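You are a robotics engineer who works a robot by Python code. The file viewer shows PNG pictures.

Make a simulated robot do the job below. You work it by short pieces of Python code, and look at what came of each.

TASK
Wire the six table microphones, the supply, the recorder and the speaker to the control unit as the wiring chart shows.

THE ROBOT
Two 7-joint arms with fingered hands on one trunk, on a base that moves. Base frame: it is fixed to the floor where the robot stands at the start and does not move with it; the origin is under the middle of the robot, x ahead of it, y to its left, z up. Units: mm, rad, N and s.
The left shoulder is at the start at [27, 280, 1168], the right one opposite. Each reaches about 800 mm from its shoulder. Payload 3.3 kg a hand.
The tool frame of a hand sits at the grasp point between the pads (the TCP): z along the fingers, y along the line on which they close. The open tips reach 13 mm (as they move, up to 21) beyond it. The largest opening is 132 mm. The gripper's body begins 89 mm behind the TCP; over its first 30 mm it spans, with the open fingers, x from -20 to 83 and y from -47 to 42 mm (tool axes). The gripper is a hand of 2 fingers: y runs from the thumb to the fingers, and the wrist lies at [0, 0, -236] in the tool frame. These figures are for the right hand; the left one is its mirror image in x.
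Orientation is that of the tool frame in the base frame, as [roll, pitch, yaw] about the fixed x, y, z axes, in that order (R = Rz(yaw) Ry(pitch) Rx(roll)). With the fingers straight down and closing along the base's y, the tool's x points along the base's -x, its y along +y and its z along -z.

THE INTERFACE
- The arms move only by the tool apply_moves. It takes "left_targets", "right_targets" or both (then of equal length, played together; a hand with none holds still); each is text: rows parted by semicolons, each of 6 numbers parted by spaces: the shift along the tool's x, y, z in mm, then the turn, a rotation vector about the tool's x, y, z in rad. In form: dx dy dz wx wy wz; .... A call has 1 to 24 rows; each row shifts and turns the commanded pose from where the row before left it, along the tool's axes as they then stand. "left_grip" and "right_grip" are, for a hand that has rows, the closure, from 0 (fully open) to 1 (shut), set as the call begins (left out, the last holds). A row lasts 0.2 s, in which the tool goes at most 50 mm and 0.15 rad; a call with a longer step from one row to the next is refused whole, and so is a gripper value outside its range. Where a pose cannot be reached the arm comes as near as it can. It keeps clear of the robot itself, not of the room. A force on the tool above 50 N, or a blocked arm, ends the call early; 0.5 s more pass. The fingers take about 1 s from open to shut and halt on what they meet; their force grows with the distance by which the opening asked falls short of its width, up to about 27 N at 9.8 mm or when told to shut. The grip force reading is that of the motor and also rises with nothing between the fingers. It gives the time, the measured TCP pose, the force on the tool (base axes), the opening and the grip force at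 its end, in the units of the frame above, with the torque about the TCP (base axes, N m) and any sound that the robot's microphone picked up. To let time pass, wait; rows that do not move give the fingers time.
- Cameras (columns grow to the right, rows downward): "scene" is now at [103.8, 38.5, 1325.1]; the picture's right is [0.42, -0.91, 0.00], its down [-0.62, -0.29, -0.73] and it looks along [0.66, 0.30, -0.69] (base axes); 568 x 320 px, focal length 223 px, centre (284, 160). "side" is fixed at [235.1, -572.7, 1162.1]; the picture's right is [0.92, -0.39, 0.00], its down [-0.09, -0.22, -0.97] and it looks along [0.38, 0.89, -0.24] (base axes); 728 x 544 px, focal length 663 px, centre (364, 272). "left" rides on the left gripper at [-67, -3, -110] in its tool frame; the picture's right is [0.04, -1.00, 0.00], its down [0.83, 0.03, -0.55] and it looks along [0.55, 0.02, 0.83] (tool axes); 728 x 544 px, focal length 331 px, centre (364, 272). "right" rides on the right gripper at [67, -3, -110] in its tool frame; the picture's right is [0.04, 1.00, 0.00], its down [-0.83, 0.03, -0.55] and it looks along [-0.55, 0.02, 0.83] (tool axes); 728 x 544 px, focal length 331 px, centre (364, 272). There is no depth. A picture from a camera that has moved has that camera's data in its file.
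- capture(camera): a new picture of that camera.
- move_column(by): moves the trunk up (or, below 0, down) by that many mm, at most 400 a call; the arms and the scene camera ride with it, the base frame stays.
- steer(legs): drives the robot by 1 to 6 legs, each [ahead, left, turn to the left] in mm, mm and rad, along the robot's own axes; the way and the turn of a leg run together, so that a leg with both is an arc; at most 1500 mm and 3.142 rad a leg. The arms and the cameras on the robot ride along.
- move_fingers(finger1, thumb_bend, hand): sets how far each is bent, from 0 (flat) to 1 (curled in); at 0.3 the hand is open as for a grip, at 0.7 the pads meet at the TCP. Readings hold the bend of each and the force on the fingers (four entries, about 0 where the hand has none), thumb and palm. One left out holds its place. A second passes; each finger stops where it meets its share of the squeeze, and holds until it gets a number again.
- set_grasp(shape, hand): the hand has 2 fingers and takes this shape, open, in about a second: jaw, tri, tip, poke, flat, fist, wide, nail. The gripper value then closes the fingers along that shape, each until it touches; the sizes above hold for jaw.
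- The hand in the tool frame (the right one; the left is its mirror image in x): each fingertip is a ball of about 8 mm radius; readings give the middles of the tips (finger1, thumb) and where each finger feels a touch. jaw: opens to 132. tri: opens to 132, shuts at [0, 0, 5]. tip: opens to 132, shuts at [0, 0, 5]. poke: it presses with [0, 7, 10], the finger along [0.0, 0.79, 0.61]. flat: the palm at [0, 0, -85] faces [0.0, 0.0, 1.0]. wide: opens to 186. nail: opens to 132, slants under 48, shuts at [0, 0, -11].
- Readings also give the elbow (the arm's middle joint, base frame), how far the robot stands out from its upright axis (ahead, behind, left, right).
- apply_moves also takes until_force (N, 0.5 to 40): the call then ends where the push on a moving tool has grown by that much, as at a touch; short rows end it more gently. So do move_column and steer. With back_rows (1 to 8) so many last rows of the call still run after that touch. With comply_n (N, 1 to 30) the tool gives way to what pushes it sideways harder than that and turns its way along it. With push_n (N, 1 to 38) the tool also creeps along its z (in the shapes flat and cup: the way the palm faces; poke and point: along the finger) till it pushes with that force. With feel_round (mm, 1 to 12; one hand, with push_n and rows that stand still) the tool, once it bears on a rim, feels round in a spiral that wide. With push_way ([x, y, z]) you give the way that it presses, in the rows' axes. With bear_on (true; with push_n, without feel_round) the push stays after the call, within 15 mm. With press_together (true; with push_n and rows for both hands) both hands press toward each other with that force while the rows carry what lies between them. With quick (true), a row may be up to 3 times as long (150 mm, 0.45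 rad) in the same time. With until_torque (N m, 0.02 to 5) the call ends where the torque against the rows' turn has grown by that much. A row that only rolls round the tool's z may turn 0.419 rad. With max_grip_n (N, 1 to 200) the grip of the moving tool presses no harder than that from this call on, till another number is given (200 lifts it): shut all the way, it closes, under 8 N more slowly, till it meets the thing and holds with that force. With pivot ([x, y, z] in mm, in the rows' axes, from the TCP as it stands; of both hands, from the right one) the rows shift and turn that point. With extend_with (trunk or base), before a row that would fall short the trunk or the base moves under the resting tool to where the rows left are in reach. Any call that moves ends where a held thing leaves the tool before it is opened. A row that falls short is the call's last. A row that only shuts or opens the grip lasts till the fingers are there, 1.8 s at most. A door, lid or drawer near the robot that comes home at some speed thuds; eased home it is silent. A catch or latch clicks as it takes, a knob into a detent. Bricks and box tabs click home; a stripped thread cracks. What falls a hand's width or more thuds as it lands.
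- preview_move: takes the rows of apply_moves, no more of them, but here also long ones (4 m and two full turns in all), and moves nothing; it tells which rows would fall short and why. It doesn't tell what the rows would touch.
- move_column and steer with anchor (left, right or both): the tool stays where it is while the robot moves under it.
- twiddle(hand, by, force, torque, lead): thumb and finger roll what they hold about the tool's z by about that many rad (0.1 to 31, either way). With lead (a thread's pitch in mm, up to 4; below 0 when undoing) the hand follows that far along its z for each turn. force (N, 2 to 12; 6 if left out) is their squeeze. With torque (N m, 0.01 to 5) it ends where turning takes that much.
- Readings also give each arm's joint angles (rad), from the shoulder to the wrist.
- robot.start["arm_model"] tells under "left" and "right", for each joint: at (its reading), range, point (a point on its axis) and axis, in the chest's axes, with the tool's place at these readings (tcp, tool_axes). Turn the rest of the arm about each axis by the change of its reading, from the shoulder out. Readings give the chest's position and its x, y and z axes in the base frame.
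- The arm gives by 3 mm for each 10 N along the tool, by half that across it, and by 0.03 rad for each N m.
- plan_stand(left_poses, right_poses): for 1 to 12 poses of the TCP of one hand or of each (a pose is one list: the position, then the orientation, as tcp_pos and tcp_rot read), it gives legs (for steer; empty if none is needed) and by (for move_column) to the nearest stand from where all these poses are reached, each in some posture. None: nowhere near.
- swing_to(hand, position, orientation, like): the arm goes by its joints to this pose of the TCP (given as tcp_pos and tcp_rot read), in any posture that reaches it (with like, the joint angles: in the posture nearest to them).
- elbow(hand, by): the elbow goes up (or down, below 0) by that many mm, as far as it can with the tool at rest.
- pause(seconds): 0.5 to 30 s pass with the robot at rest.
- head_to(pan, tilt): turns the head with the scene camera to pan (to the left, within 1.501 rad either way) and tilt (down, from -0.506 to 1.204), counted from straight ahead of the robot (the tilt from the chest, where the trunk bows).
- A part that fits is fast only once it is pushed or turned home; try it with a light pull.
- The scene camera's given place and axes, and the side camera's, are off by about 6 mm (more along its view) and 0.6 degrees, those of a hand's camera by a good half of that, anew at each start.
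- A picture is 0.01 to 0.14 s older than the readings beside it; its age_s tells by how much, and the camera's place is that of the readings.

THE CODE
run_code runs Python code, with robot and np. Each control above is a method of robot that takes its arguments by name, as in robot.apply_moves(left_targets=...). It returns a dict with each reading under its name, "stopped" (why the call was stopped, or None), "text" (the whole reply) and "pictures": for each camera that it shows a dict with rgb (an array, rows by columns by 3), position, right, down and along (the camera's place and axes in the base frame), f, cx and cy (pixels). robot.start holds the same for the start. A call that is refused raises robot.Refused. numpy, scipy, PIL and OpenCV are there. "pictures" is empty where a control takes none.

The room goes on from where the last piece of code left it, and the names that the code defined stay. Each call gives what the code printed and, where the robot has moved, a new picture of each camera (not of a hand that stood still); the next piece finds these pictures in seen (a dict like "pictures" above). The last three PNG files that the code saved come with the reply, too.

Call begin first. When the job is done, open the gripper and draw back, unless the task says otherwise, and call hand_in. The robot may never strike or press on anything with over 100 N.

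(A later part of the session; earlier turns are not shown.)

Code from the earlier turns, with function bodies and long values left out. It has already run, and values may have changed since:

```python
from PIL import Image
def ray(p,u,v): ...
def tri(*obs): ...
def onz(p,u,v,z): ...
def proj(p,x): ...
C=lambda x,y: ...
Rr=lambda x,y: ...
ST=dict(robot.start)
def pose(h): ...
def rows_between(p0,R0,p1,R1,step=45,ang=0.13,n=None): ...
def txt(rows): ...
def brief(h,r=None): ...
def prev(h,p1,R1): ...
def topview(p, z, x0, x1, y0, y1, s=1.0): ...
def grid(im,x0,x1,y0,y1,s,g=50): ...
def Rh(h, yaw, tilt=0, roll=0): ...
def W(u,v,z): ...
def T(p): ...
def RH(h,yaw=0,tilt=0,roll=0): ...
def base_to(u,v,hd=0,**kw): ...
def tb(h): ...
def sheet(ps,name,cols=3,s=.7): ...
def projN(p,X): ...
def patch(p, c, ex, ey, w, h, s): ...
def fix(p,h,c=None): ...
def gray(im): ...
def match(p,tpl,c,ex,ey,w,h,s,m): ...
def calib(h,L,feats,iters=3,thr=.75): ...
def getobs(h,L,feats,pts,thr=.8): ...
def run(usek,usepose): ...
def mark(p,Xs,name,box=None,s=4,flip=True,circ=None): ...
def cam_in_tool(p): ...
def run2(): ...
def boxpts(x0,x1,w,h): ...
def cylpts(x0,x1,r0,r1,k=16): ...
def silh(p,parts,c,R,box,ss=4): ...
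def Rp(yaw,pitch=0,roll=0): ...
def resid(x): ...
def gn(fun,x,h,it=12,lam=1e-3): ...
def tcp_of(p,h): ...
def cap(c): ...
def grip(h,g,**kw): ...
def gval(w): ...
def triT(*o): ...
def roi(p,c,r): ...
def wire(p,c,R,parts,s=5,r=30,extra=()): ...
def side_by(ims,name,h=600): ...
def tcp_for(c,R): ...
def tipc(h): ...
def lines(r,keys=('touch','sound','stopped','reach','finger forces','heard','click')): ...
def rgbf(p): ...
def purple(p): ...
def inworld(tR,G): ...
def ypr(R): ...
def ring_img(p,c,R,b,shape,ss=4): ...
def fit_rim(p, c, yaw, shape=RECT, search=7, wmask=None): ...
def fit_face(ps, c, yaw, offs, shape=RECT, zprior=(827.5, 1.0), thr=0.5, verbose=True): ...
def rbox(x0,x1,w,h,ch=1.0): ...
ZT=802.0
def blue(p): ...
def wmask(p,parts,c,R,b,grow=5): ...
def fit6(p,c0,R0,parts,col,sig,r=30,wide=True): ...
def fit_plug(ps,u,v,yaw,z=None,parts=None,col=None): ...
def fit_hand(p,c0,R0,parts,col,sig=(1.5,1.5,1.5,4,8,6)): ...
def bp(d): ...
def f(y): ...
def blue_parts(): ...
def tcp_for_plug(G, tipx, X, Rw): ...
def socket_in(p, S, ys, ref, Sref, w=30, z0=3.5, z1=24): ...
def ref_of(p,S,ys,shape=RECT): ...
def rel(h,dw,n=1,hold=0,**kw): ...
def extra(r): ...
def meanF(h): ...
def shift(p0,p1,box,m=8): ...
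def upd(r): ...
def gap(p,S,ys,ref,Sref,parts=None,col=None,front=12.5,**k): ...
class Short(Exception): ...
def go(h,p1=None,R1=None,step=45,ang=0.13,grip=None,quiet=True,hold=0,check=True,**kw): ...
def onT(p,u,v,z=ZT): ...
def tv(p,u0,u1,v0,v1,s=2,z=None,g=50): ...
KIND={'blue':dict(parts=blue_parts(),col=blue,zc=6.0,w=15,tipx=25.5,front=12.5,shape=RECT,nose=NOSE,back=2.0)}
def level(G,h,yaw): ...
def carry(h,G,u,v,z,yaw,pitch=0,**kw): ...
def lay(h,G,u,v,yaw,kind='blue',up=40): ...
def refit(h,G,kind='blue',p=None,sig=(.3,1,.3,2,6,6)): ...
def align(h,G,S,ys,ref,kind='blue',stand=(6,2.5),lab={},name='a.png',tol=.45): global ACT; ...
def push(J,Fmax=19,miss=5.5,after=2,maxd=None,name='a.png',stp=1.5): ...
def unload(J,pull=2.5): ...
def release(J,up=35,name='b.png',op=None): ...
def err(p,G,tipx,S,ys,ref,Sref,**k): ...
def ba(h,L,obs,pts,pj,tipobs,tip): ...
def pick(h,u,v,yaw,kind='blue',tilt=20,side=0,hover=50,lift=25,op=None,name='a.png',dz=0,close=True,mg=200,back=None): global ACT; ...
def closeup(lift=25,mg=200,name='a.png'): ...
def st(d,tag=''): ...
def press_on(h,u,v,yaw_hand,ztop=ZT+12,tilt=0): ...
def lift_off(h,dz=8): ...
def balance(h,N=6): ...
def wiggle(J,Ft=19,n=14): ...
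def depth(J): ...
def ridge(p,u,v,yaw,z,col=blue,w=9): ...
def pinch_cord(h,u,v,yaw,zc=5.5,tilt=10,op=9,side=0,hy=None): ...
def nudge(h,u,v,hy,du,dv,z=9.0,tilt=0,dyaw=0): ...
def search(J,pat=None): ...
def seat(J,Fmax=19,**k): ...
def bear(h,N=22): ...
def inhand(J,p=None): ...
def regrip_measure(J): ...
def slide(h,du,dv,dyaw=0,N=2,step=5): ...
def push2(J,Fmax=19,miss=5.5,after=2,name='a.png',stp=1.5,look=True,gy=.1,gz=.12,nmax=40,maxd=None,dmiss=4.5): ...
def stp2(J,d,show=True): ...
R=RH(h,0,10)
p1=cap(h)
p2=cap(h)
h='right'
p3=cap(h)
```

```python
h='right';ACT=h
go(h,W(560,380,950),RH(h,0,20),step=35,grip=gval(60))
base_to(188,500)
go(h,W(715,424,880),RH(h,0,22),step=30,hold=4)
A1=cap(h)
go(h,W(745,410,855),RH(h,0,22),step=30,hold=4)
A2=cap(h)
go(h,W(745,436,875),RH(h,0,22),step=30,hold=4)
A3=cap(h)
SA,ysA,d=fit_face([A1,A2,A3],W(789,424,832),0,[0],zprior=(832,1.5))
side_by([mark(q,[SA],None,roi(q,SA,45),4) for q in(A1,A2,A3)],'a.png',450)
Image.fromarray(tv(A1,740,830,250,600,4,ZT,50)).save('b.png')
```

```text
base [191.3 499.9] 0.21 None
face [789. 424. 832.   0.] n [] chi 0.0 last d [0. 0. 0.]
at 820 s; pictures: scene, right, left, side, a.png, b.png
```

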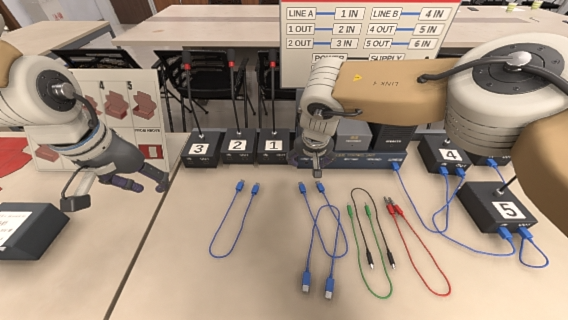

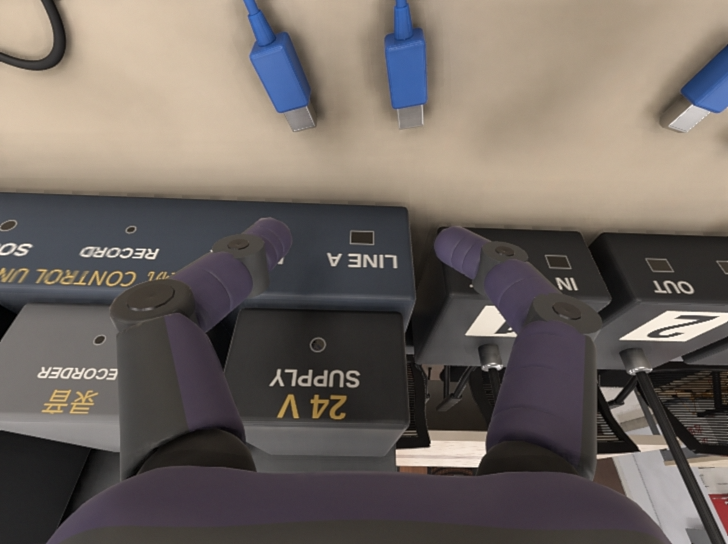

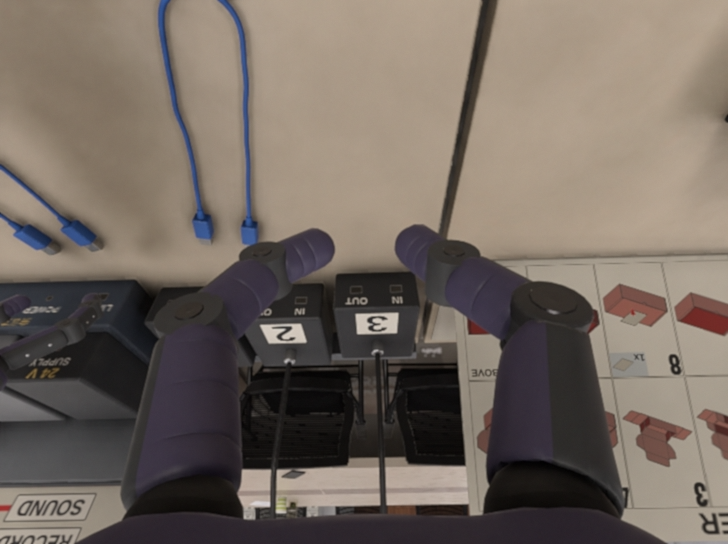

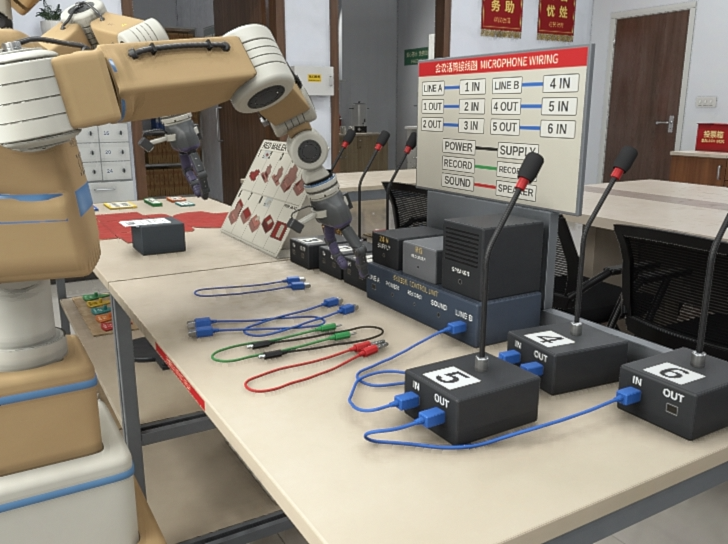

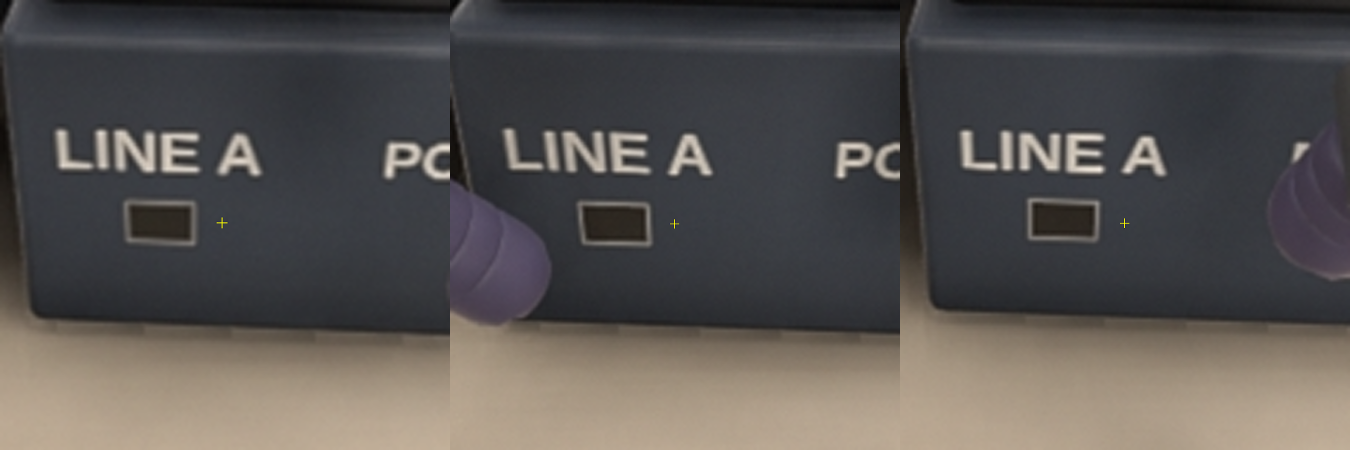

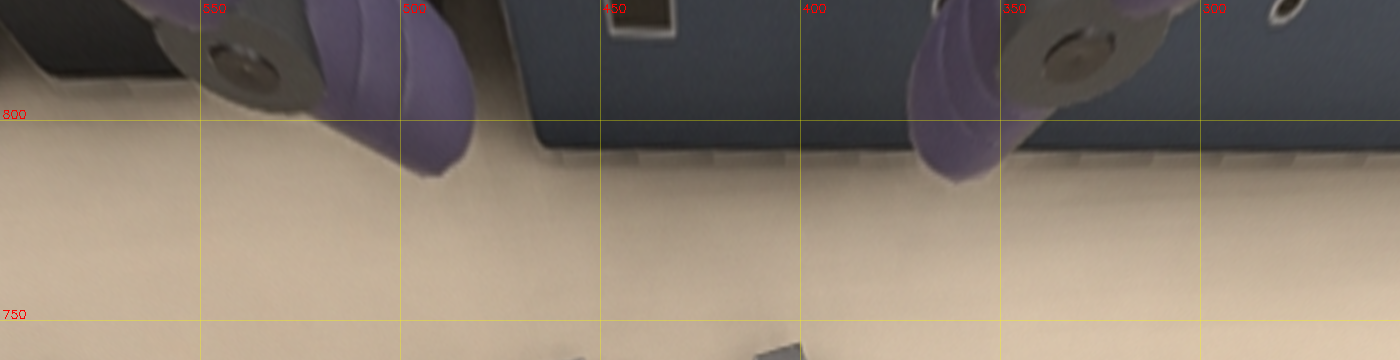

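```python
SA,ysA,d=fit_face([A1,A2,A3],W(789,435.5,832),0,[0],zprior=(832,1.5))
ysA=0.
def push2(J,Fmax=19,miss=5.5,after=1,name='a.png',stp=1.5,look=True,gy=.12,gz=.15,kz=.1,nmax=40,maxd=None,dmiss=4.5,show=True):
    h=J['h'];K=KIND[J['kind']];Rs=Rp(J['ys']);nose=K['tipx']-K['front'];maxd=maxd or nose+9
    snap=False;cnt=0;F=Rs.T@meanF(h);why='steps';vis=0.
    for k in range(nmax):
        d=depth(J)[0];Fe=F[1:]-[0,kz*max(-F[0],0)]
        lat=np.clip(np.where(np.abs(Fe)>[1.2,.9],Fe*[gy,gz],0),-.5,.5) if d>3 else np.zeros(2)
        lat[0]+=np.clip(-vis*.5,-.5,.5) if abs(vis)>.4 and d>2 else 0
        r=rel(h,Rs@np.r_[stp if -F[0]<9 else 1.0,lat],1,3);F=Rs.T@meanF(h);d=depth(J)
        s='%s F%s'%(d,F.round(1))
        if look and d[0]>0 and not snap:
            try:
                yw,off,G2,p=inhand(J);vis=0 if np.isnan(off[1]) else off[1];s+=' yaw %s off %s'%(yw,off)
            except Exception as ex: s+=str(ex)
        if show: print(s)
        if r.get('heard'): snap=True
        if snap:
            cnt+=1;vis=0
            if cnt>after: why='snap';break
        if d[0]<dmiss and -F[0]>miss and not snap: why='miss';break
        if -F[0]>Fmax: why='force';break
        if d[0]>maxd: why='depth';break
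    print('end:',why,'snap',snap)
    p=cap(h);J['ims']=J['ims'][-1:]+[wire(p,*inworld(p['tcp'],J['G']),K['parts']+K['nose'],r=35)];side_by(J['ims'],name)
    return snap,why
h='right'
x,e=fit_plug([A1],714,399,17);print(x,e)
x2,e=fit_plug([A1],711,453,12);print(x2,e)
G=pick(h,x[0],x[1],x[2],back=1,lift=24)
carry(h,G,745,T(SA)[1],832,0,step=12,hold=3)
G=refit(h,G,sig=(1,1.5,.5,0,0,6))[0];print(G[2:])
J=align(h,G,SA,ysA,A3,lab=dict(w=44),name='b.png')
```

```text
face [789.4 436.2 831.7   0. ] n [0.81, 0.81, 0.78] chi 0.16 last d [0.2 0.1 0.2]
[712.33 399.47  16.5  808.  ] 0.065
[708.45 452.27  13.   808.  ] 0.035
fit1 [713.08 400.21  17.3  808.  ] 0.028
fit2 [711.35 400.2   17.4  808.  ] 0.031
down: tip z 810.4 True [None, [4.9, -24.6, 13.7]]
fit3 [711.21 399.91  17.1  808.43] 0.03 tips-plug [ 0.5 -1.6  2.5]
held [1.3 0.7 7.2] (array([ 0. ,  0.9,  0. ,  0. ,  0. , -0.9]), 0.033) ypr [16.2 -0.  -0.1] open 11.9 gf 27.4
(array([ 0.4,  0.3, -0.5,  0. ,  0. ,  1.5]), 0.026)
align [-6.2 -0.   0.6] 0.97
align [-5.6  0.4 -0.4] 0.97
align [-5.6  0.4 -0.4] 0.97
align [-2.7  0.5  0.2] 0.95
align [-3.  0.  0.] 0.95
at 835 s; pictures: scene, right, side, a.png, b.png
```

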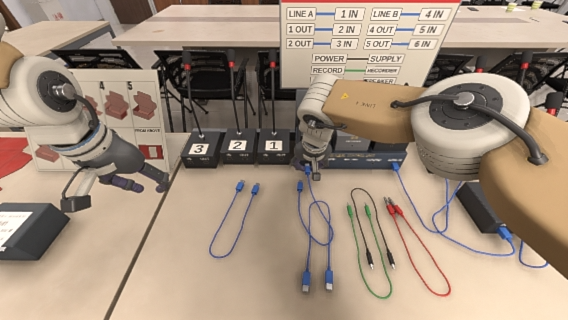

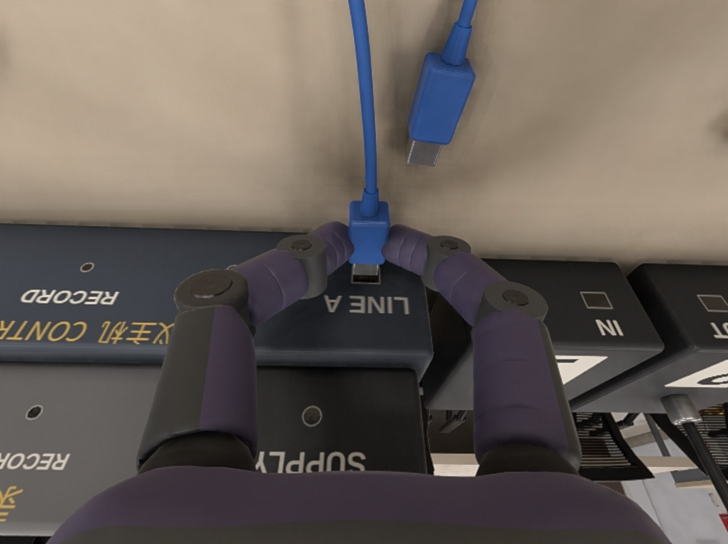

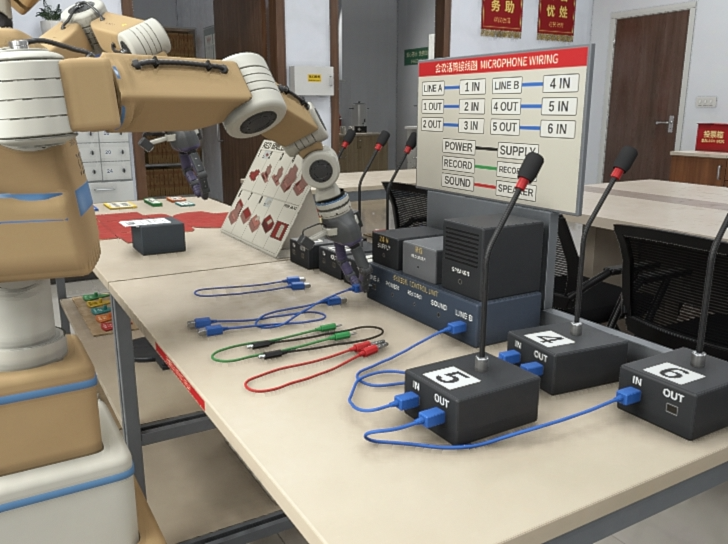

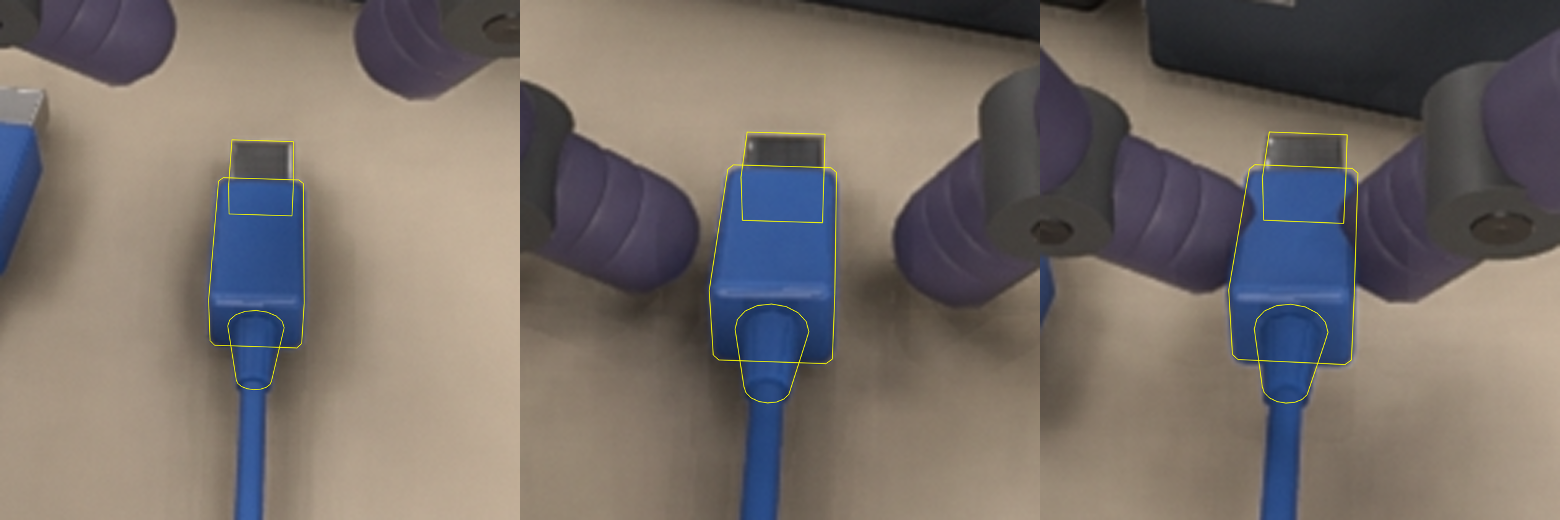

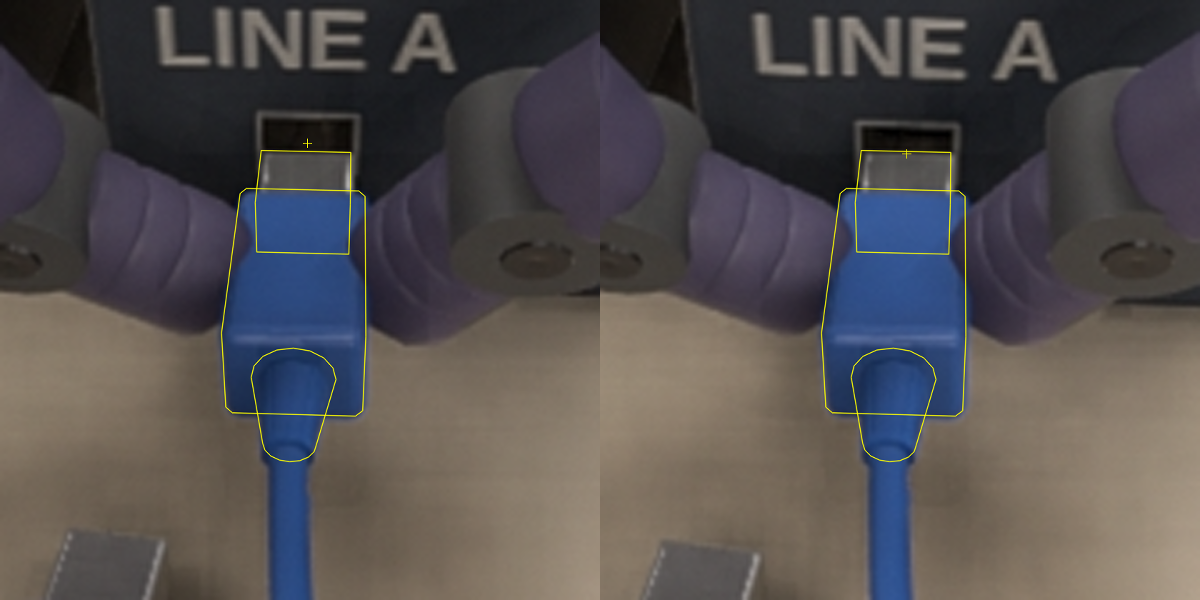

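```python
def seat2(J,Fmax=19,**k):
    snap,why=push2(J,Fmax=Fmax,**k)
    if why=='miss' and search(J): snap,why=push2(J,Fmax=Fmax,**k)
    if not snap and why=='force':
        snap=wiggle(J,Fmax-1,n=8)
        if snap:
            for i in range(2):
                if -(Rp(J['ys']).T@meanF(J['h']))[0]<12: rel(J['h'],Rp(J['ys'])[:,0],1,3)
    if snap: unload(J);release(J)
    return snap,why
print(seat2(J))
```

```text
[-2.5  0.6 -0.7] F[-0.5  0.3 -0.5]
[-0.8  0.8  0.5] F[-0.4 -0.1  0. ]
[ 1.8 -0.4 -1.3] F[ 0.1  0.1 -0. ] yaw 0.7 off [-24.3  -0.1   0.1]
[ 2.7  0.3 -1.5] F[-0.3  0.3  0.1] yaw 0.4 off [-21.8   0.4  -1.1]
[ 3.1  0.8 -1.4] F[-0.4 -0.3 -0.2] yaw 0.5 off [-21.1   0.1  -1.3]
[ 6.4  1.  -0.2] F[-2.4  0.2 -0.9] yaw 0.8 off [-18.3   0.3  -1. ]
[ 7.4  0.  -0.5] F[-2.7  0.1 -0.3] yaw 0.5 off [-17.5   0.5  -0.4]
[10.4  0.4 -0.5] F[-4.9 -0.4  0. ] yaw 0.4 off [-15.5   0.6  -1. ]
[10.9  0.4 -1. ] F[-5.6 -0.8  0.4] yaw 0.6 off [-14.3   0.6  -1.9]
[11.8  1.  -2.1] F[-7.1  0.1  0.2] yaw 0.6 off [-14.2   0.5  -1.4]
[12.   0.8 -2. ] F[-8.4  0.6 -0.5] yaw 0.8 off [-14.3   0.3  -1. ]
[11.2  0.6 -2.4] F[-9.1  1.5 -0.4] yaw 0.9 off [-13.4   0.1  -1.4]
[11.2  0.6 -2.4] F[-9.1  1.3 -0.6] yaw 1.0 off [-13.3   0.1  -1.4]
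[11.2  0.7 -2.3] F[-8.9  1.5 -0.4] yaw 1.0 off [-13.3   0.1  -1.4]
[11.3  0.7 -2.3] F[-9.1  1.6  0. ] yaw 0.8 off [-13.3   0.   -1.4]
[11.3  0.7 -2.3] F[-9.2  1.7 -0.4] yaw 0.8 off [-13.3   0.   -1.4]
[11.3  0.7 -2.3] F[-8.9  1.8 -0. ] yaw 0.8 off [-13.3   0.   -1.4]
[11.3  0.7 -2.3] F[-9.   1.3 -0.3] yaw 0.8 off [-13.3  -0.   -1.4]
[11.3  0.7 -2.3] F[-9.1  1.7 -0.4] yaw 0.8 off [-13.3  -0.   -1.4]
[11.3  0.7 -2.3] F[-8.7  1.5 -0.4] yaw 0.9 off [-13.2  -0.   -1.4]
[11.4  0.7 -2.3] F[-8.8  1.6 -0.4] yaw 0.8 off [-13.3  -0.   -1.4]
[11.4  0.7 -2.3] F[-8.9  1.4 -0.3] yaw 0.8 off [-13.2  -0.   -1.4]
[11.4  0.7 -2.3] F[-8.9  1.2 -0.4] yaw 1.0 off [-13.3  -0.   -1.4]
[11.4  0.7 -2.3] F[-8.8  1.3 -0. ] yaw 0.8 off [-13.2  -0.1  -1.4]
[11.4  0.7 -2.3] F[-8.5  1.5  0.1] yaw 1.0 off [-13.3  -0.   -1.4]
[11.4  0.7 -2.3] F[-8.3  1.2  0.1] yaw 1.0 off [-13.3  -0.   -1.4]
[11.4  0.7 -2.3] F[-8.4  1.4 -0.3] yaw 0.9 off [-13.3  -0.1  -1.4]
[11.4  0.7 -2.3] F[-8.4  1.4 -0.1] yaw 0.9 off [-13.3  -0.   -1.4]
[11.4  0.7 -2.3] F[-8.5  1.5 -0.7] yaw 0.8 off [-13.3  -0.1  -1.4]
[11.4  0.7 -2.3] F[-8.4  1.4 -0.4] yaw 0.7 off [-13.3  -0.1  -1.4]
[11.5  0.6 -2.3] F[-8.6  1.5 -0.3] yaw 0.7 off [-13.2  -0.   -1.4]
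[11.5  0.6 -2.3] F[-8.4  1.6 -0.2] yaw 0.8 off [-13.2  -0.   -1.4]
[11.5  0.6 -2.3] F[-8.2  1.6 -0.3] yaw 1.0 off [-13.1  -0.   -1.4]
[11.5  0.6 -2.3] F[-8.6  1.5  0. ] yaw 0.8 off [-13.2  -0.1  -1.4]
[11.5  0.6 -2.3] F[-8.3  1.5 -0.3] yaw 1.0 off [-13.1  -0.1  -1.4]
[11.5  0.6 -2.3] F[-8.   1.8 -0.3] yaw 1.3 off [-13.2  -0.   -1.4]
[11.5  0.6 -2.3] F[-8.1  1.4 -0.2] yaw 1.3 off [-13.1  -0.   -1.4]
[11.6  0.6 -2.3] F[-8.5  1.7 -0.7] yaw 1.0 off [-13.1  -0.1  -1.4]
[11.6  0.6 -2.4] F[-7.8  1.9 -0.6] yaw 1.3 off [-13.   -0.   -1.5]
[11.6  0.6 -2.3] F[-7.8  1.7 -0.3] yaw 1.0 off [-13.   -0.1  -1.5]
end: steps snap False
(False, 'steps')
at 872 s; pictures: scene, right, side, a.png
```

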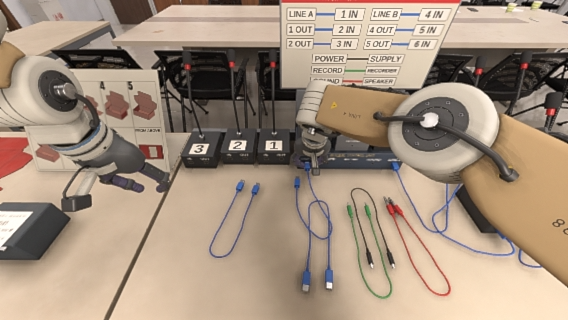

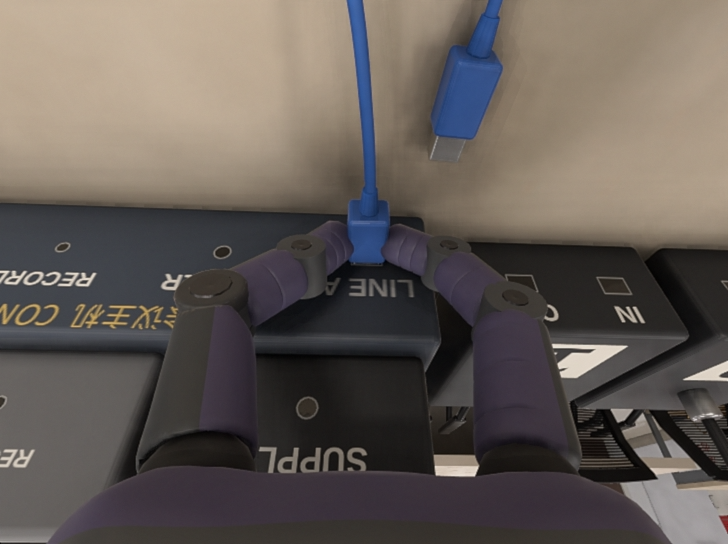

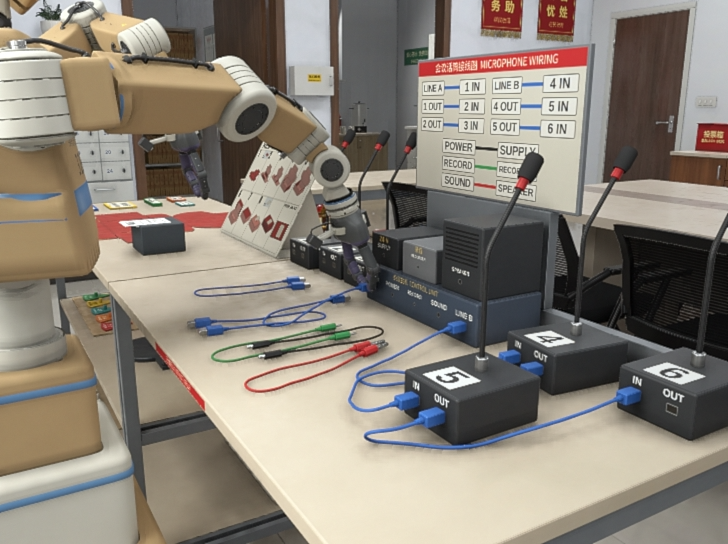

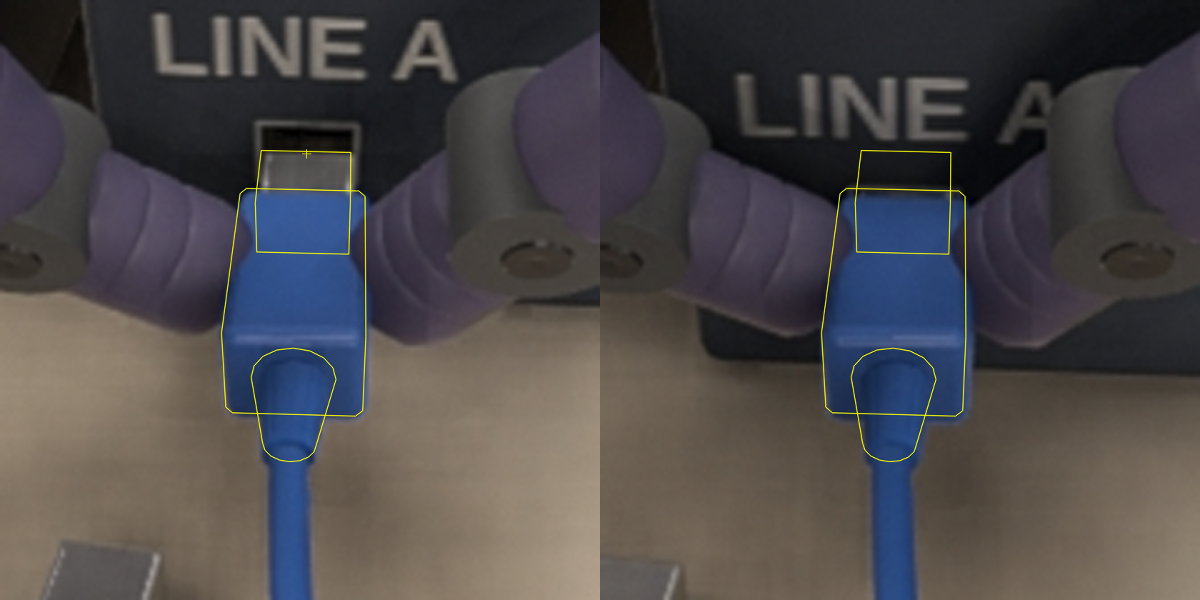

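```python
print(ST['text'][:2500])
p0,R0=pose('right');print(prev('right',p0+W(8,0,0),R0))
print(ST['chest position'],ST['chest axes'],ST['trunk travel left (down, up)'],ST['stands out'])
```

```text
time_s: 871.5
left_tcp_pos: [463.2, 830.0, 988.9]
left_tcp_rot: [3.141, -0.261, 0.133]
left_contact_force: [0.3, 0.2, -0.4]
left_mean force: [-0.36, -0.06, -0.12]
left_moment: [-0.02, 0.01, 0.02]
left_opening: 25.1
left_gripper_force: 0.1
left_shape: jaw
left_bend: [0.63, 0.62]
left_finger forces: [0.0, 0.0, 0.1, 0.1, 0.0, 0.0]
left_fingertips: [[0.4, 19.3, 4.9], [0.0, -20.8, 3.7]]
left_joint angles: [2.33, 0.674, -2.005, 2.234, -1.248, 0.199, 1.513]
left_elbow: [279.9, 984.7, 1322.4]
right_tcp_pos: [712.4, 530.3, 837.3]
right_tcp_rot: [3.134, 0.339, -3.017]
right_contact_force: [-8.4, 1.5, -0.9]
right_mean force: [-7.96, 0.7, -0.3]
right_moment: [0.03, 0.02, 0.02]
right_opening: 11.8
right_gripper_force: 26.8
right_shape: jaw
right_bend: [0.67, 0.67]
right_finger forces: [27.4, 0.0, 0.0, 0.0, 25.7, 0.1]
right_fingertips: [[-0.3, 14.8, 4.2], [0.4, -12.0, 3.6]]
right_touch: [[0.7, 9.3, 4.2], [0.0, -6.9, 3.8]]
right_joint angles: [1.693, -0.309, -2.436, 0.63, -0.846, 0.429, 1.222]
right_elbow: [446.0, 385.6, 1175.3]
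right joints allow a turn about the tool's z of: [0.0, 0.0]
trunk travel left (down, up): [-452.0, 309.0]
robot x, y, heading: [125.9, 520.2, 0.131]
stands out: [598.0, 308.0, 514.0, 344.0]
chest position: [134.0, 524.4, 1170.8]
chest axes: [[0.9905, 0.1326, -0.0358], [-0.1327, 0.9911, -0.0016], [0.0353, 0.0063, 0.9994]]
head pan, tilt: [0.0, 0.78]
every row is in reach
right fingertips at the last pose, as now bent (base frame): [[722.0, 544.0, 835.0], [726.0, 518.0, 835.0]]
[134.0, 524.4, 1170.8] [[0.9905, 0.1326, -0.0358], [-0.1327, 0.9911, -0.0016], [0.0353, 0.0063, 0.9994]] [-452.0, 309.0] [598.0, 308.0, 514.0, 344.0]
at 872 s; pictures: scene, side
```

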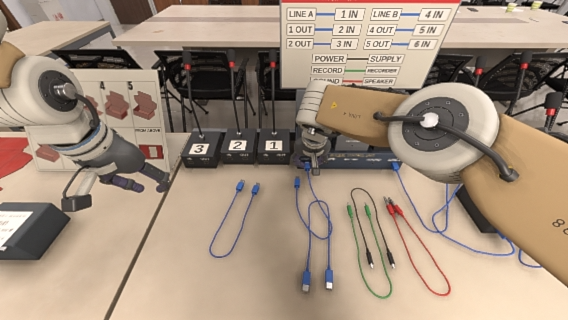

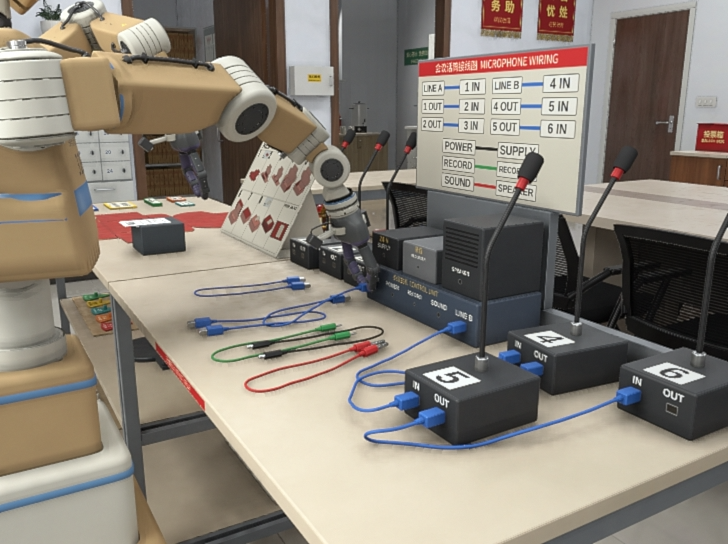

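```python
am=robot.start['arm_model']['right']
for j in (am['joints'] if 'joints' in am else am): print(j if not isinstance(j,str) else (j,am[j]))
p0,R0=pose('right')
for d in (0,2,4,8,15,25): print(d,prev('right',p0+W(d,0,0),R0))
```

```text
('at', [2.66494, -0.24592, -1.77029, 1.27671, -1.46363, 1.11457, 1.47428])
('range', [[-1.15192, 2.96706], [-0.40143, 2.56563], [-2.56563, 2.56563], [0.03491, 2.51327], [-1.46608, 1.46608], [-2.00713, 2.00713], [-3.00197, 3.00197]])
('point', [[16.3, -216.3, 0.5], [16.3, -282.3, 0.4], [55.0, -261.2, 75.8], [147.0, -185.0, 243.3], [196.6, 8.0, 261.7], [261.0, 1.9, 233.0], [263.2, 2.0, 178.0]])
('axis', [[0.0001, -1.0, -0.0018], [0.89, 0.0009, -0.456], [0.4423, 0.2419, 0.8637], [-0.8943, 0.1914, 0.4044], [0.4037, -0.0443, 0.9138], [0.0961, 0.9954, 0.0058], [0.0384, 0.0021, -0.9993]])
('slides', [False, False, False, False, False, False, False])
('tcp', [270.1, 2.4, -3.2])
('tool_axes', [[-0.9993, -0.0002, -0.0384], [-0.0003, 1.0, 0.0021], [0.0384, 0.0021, -0.9993]])
0 every row is in reach
right fingertips at the last pose, as now bent (base frame): [[715.0, 543.0, 835.0], [718.0, 517.0, 835.0]]
2 every row is in reach
right fingertips at the last pose, as now bent (base frame): [[717.0, 543.0, 834.0], [720.0, 517.0, 834.0]]
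4 every row is in reach
right fingertips at the last pose, as now bent (base frame): [[719.0, 543.0, 835.0], [722.0, 518.0, 834.0]]
8 every row is in reach
right fingertips at the last pose, as now bent (base frame): [[722.0, 544.0, 835.0], [726.0, 518.0, 835.0]]
15 every row is in reach
right fingertips at the last pose, as now bent (base frame): [[730.0, 545.0, 835.0], [733.0, 519.0, 835.0]]
25 right hand would fall short: row 4, 5, 6 (row 4: the arm would meet the robot's body; short by 4.0 mm and 0.0 rad; another posture of the arm reaches the last pose; with extend_with the robot looks for a place from which the rows are in reach)
right fingertips at the last pose, as now bent (base frame): [[739.0, 546.0, 835.0], [742.0, 520.0, 835.0]]
at 872 s; pictures: scene, side
```

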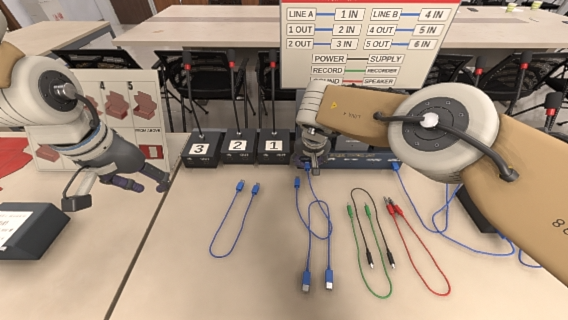

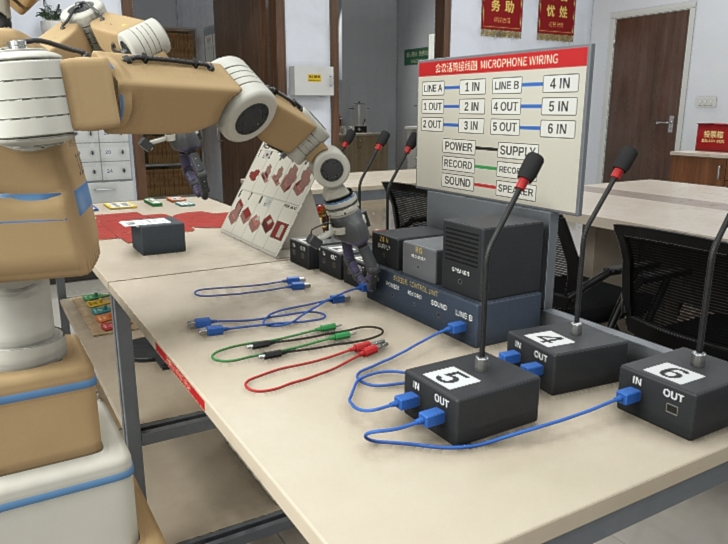

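```python
h='right'
r=rel(h,W(4,0,0),1,2,until_force=8);print(r['stopped'],depth(J),T(meanF(h)).round(1),ST[h+'_joint angles'],[l for l in r['text'].split('\n') if 'reach' in l or 'allow' in l])
```

```text
None [11.6  0.6 -2.3] [-7.8  1.9 -0.8] [1.693, -0.309, -2.436, 0.63, -0.846, 0.429, 1.222] ["right hand out of reach, approached as far as the arm can: row 1 (row 1: the arm would meet the robot's body; short by 4.0 mm and 0.0 rad)", "right joints allow a turn about the tool's z of: [0.0, 0.0]"]
at 872 s; pictures: scene, side
```

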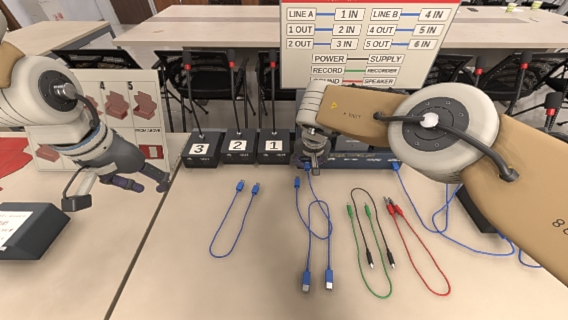

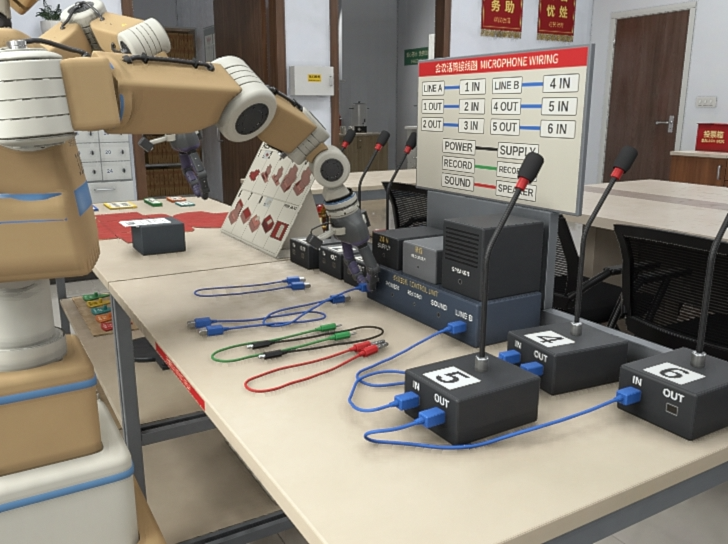

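```python
h='right'
r=rel(h,W(-10,0,.8),5,2);print(r['stopped'],depth(J),T(meanF(h)).round(1),[l for l in r['text'].split('\n') if 'reach' in l or 'allow' in l])
if depth(J)[0]<7:
    r=rel(h,W(-20,0,0),4,2);print(depth(J),T(meanF(h)).round(1))
    r=upd(robot.steer(legs=[[26,15,0]],anchor='right'));print(r['stopped'],depth(J),T([*ST['robot x, y, heading'][:2],0]),ST[h+'_joint angles'])
    p0,R0=pose(h);print(prev(h,p0+W(65,0,0),R0))
```

```text
None [ 3.9 -1.2 -1.9] [0.5 2.7 0.2] ["right joints allow a turn about the tool's z of: [2.618, -4.363]"]
[-15.9  -3.1  -0.6] [-0.4 -0.3 -0.4]
None [-17.6  -2.9   0.7] [214.58895094 514.30204368   0.        ] [1.754, -0.03, -2.051, 1.189, -1.056, -0.017, 1.272]
every row is in reach
right fingertips at the last pose, as now bent (base frame): [[749.0, 546.0, 835.0], [752.0, 520.0, 835.0]]
at 876 s; pictures: scene, right, left, side
```

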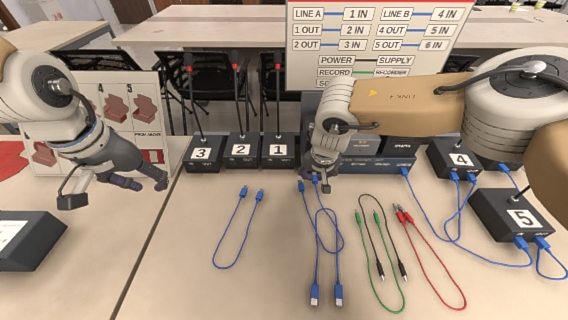

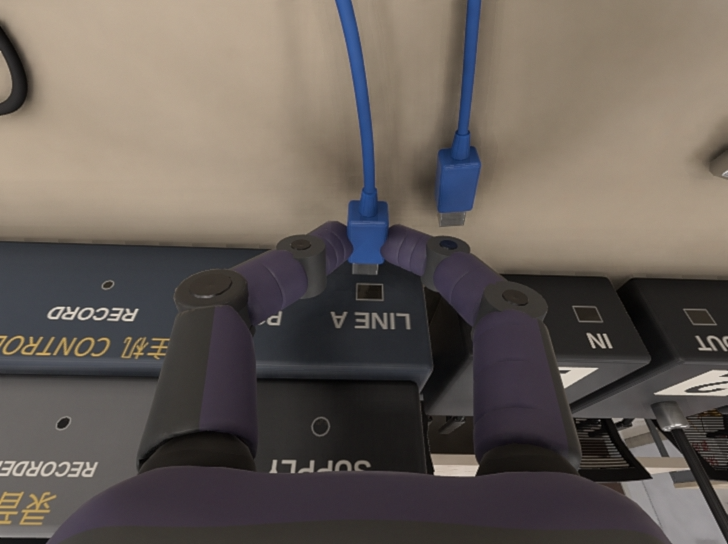

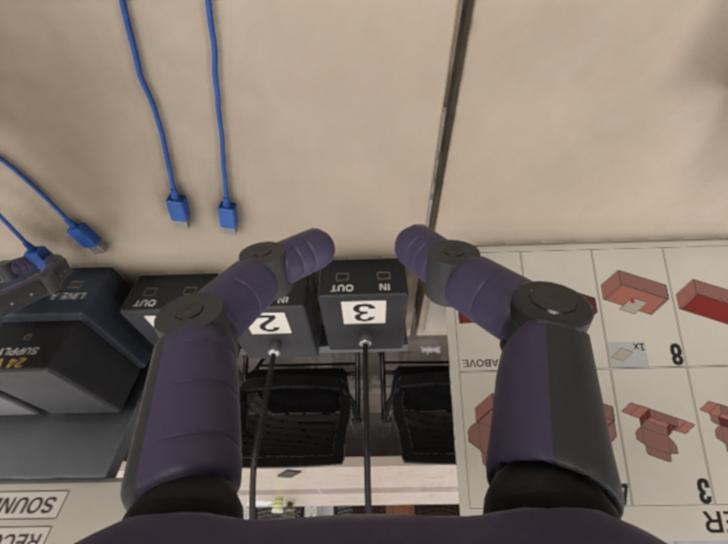

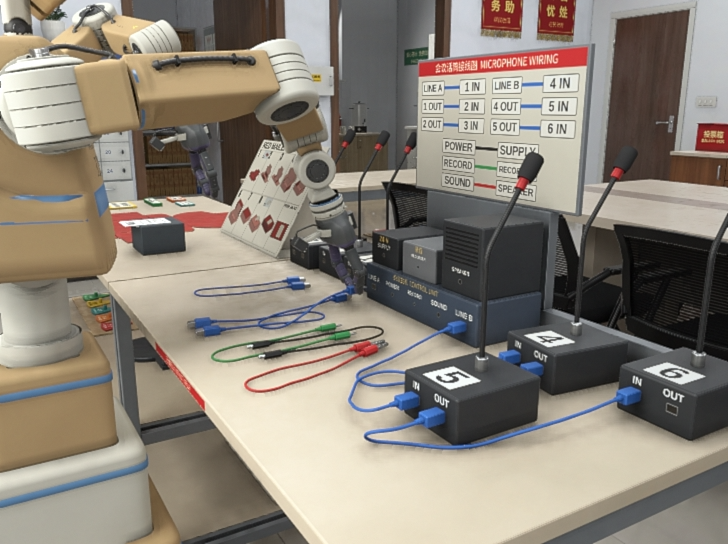

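```python
h='right'
G,p=refit(h,G,sig=(1,1.5,.5,0,0,6));print(G[2:])
SA2,_,d=fit_face([p],SA,0,[0],zprior=(T(SA)[2],.7))
J=align(h,G,SA,ysA,A3,lab=dict(w=44),name='c.png')
print(seat2(J,nmax=25))
```

```text
(array([ 0.2, -0.5, -0.4,  0. ,  0. ,  0.4]), 0.027)
face [787.3 435.9 831.7  -0. ] n [0.91] chi 0.0 last d [-0.  0. -0.]
align [-4.8 -0.5 -1.8] 0.97
align [-4.2  1.  -0.6] 0.96
align [-6.2 -0.5  0.6] 0.96
align [-6.9  0.3 -0.4] 0.95
align [-6.9  0.3 -0.4] 0.95
align [-2.7 -0.5  0.2] 0.95
align [-2.6 -0.6  0.2] 0.95
align [-2.3  0.6 -0.2] 0.95
[-0.4  2.2 -1.3] F[-0.3  0.3 -0.3]
[1.4 1.5 0.1] F[-0.2  0.1 -0. ] yaw 0.3 off [-24.4   0.9  -0.7]
[ 2.2  0.6 -0.4] F[-0.2 -0.2 -0. ] yaw 0.3 off [-24.5   1.8  -0.2]
[ 2.6  0.9 -0.9] F[0.1 0.1 0.1] yaw 0.3 off [-22.5   1.   -0. ]
[ 4.9  0.1 -1.3] F[-0.2  0.2 -0.8] yaw 0.0 off [-20.7   1.   -0.9]
[ 6.3 -0.3 -0.8] F[-0.9 -0.  -0.8] yaw 0.1 off [-18.5   0.4  -2. ]
[ 6.2 -0.7 -0. ] F[-2.2 -0.5 -1. ] yaw -0.0 off [-18.9   0.7  -0.4]
[ 7.5 -0.6  0.4] F[-3.6  0.4 -1. ] yaw 0.7 off [-17.7   0.4  -0.6]
[ 9.4  0.1 -1.1] F[-2.4  0.1 -0.7] yaw 0.1 off [-16.8   0.6  -0.5]
[10.8 -0.4 -1.1] F[-4.5  0.3  0.4] yaw 0.4 off [-15.6   0.2  -1.1]
[12.3  0.6 -0.9] F[-7.3  0.1 -0.3] yaw 0.4 off [-14.6   0.3  -1.2]
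[13.1  0.1 -1.2] F[-9.2  0.7 -0.5] yaw 0.6 off [-14.1   0.1  -1.3]
[12.3 -0.4 -2.1] F[-9.8  1.3  0.8] yaw 0.5 off [-12.7   0.1  -2.2]
[14.9  0.5 -1.5] F[-7.5  0.6  0.9] yaw 0.3 off [-11.4   0.2  -1.4]
   HEARD snap t 896.4
[15.9 -0.1 -2.2] F[-6.9 -0.   1.2] yaw 0.4 off [-9.1  0.2 -2.1]
[16.3 -0.1 -1.9] F[-10.    0.1   0.2]
end: snap snap True
unload [[-10, 0, 0], [-4, 1, -1], [-3, 2, -1], [-1, 3, -1], [1, 2, -1], [3, 2, -1]]
gap (np.float64(-1.4), array([ 1.4, -0.2,  0. ,  0. ,  0. ,  0.4]), 0.83, 0.087)
(True, 'snap')
at 905 s; pictures: scene, right, side, c.png, a.png, b.png
```

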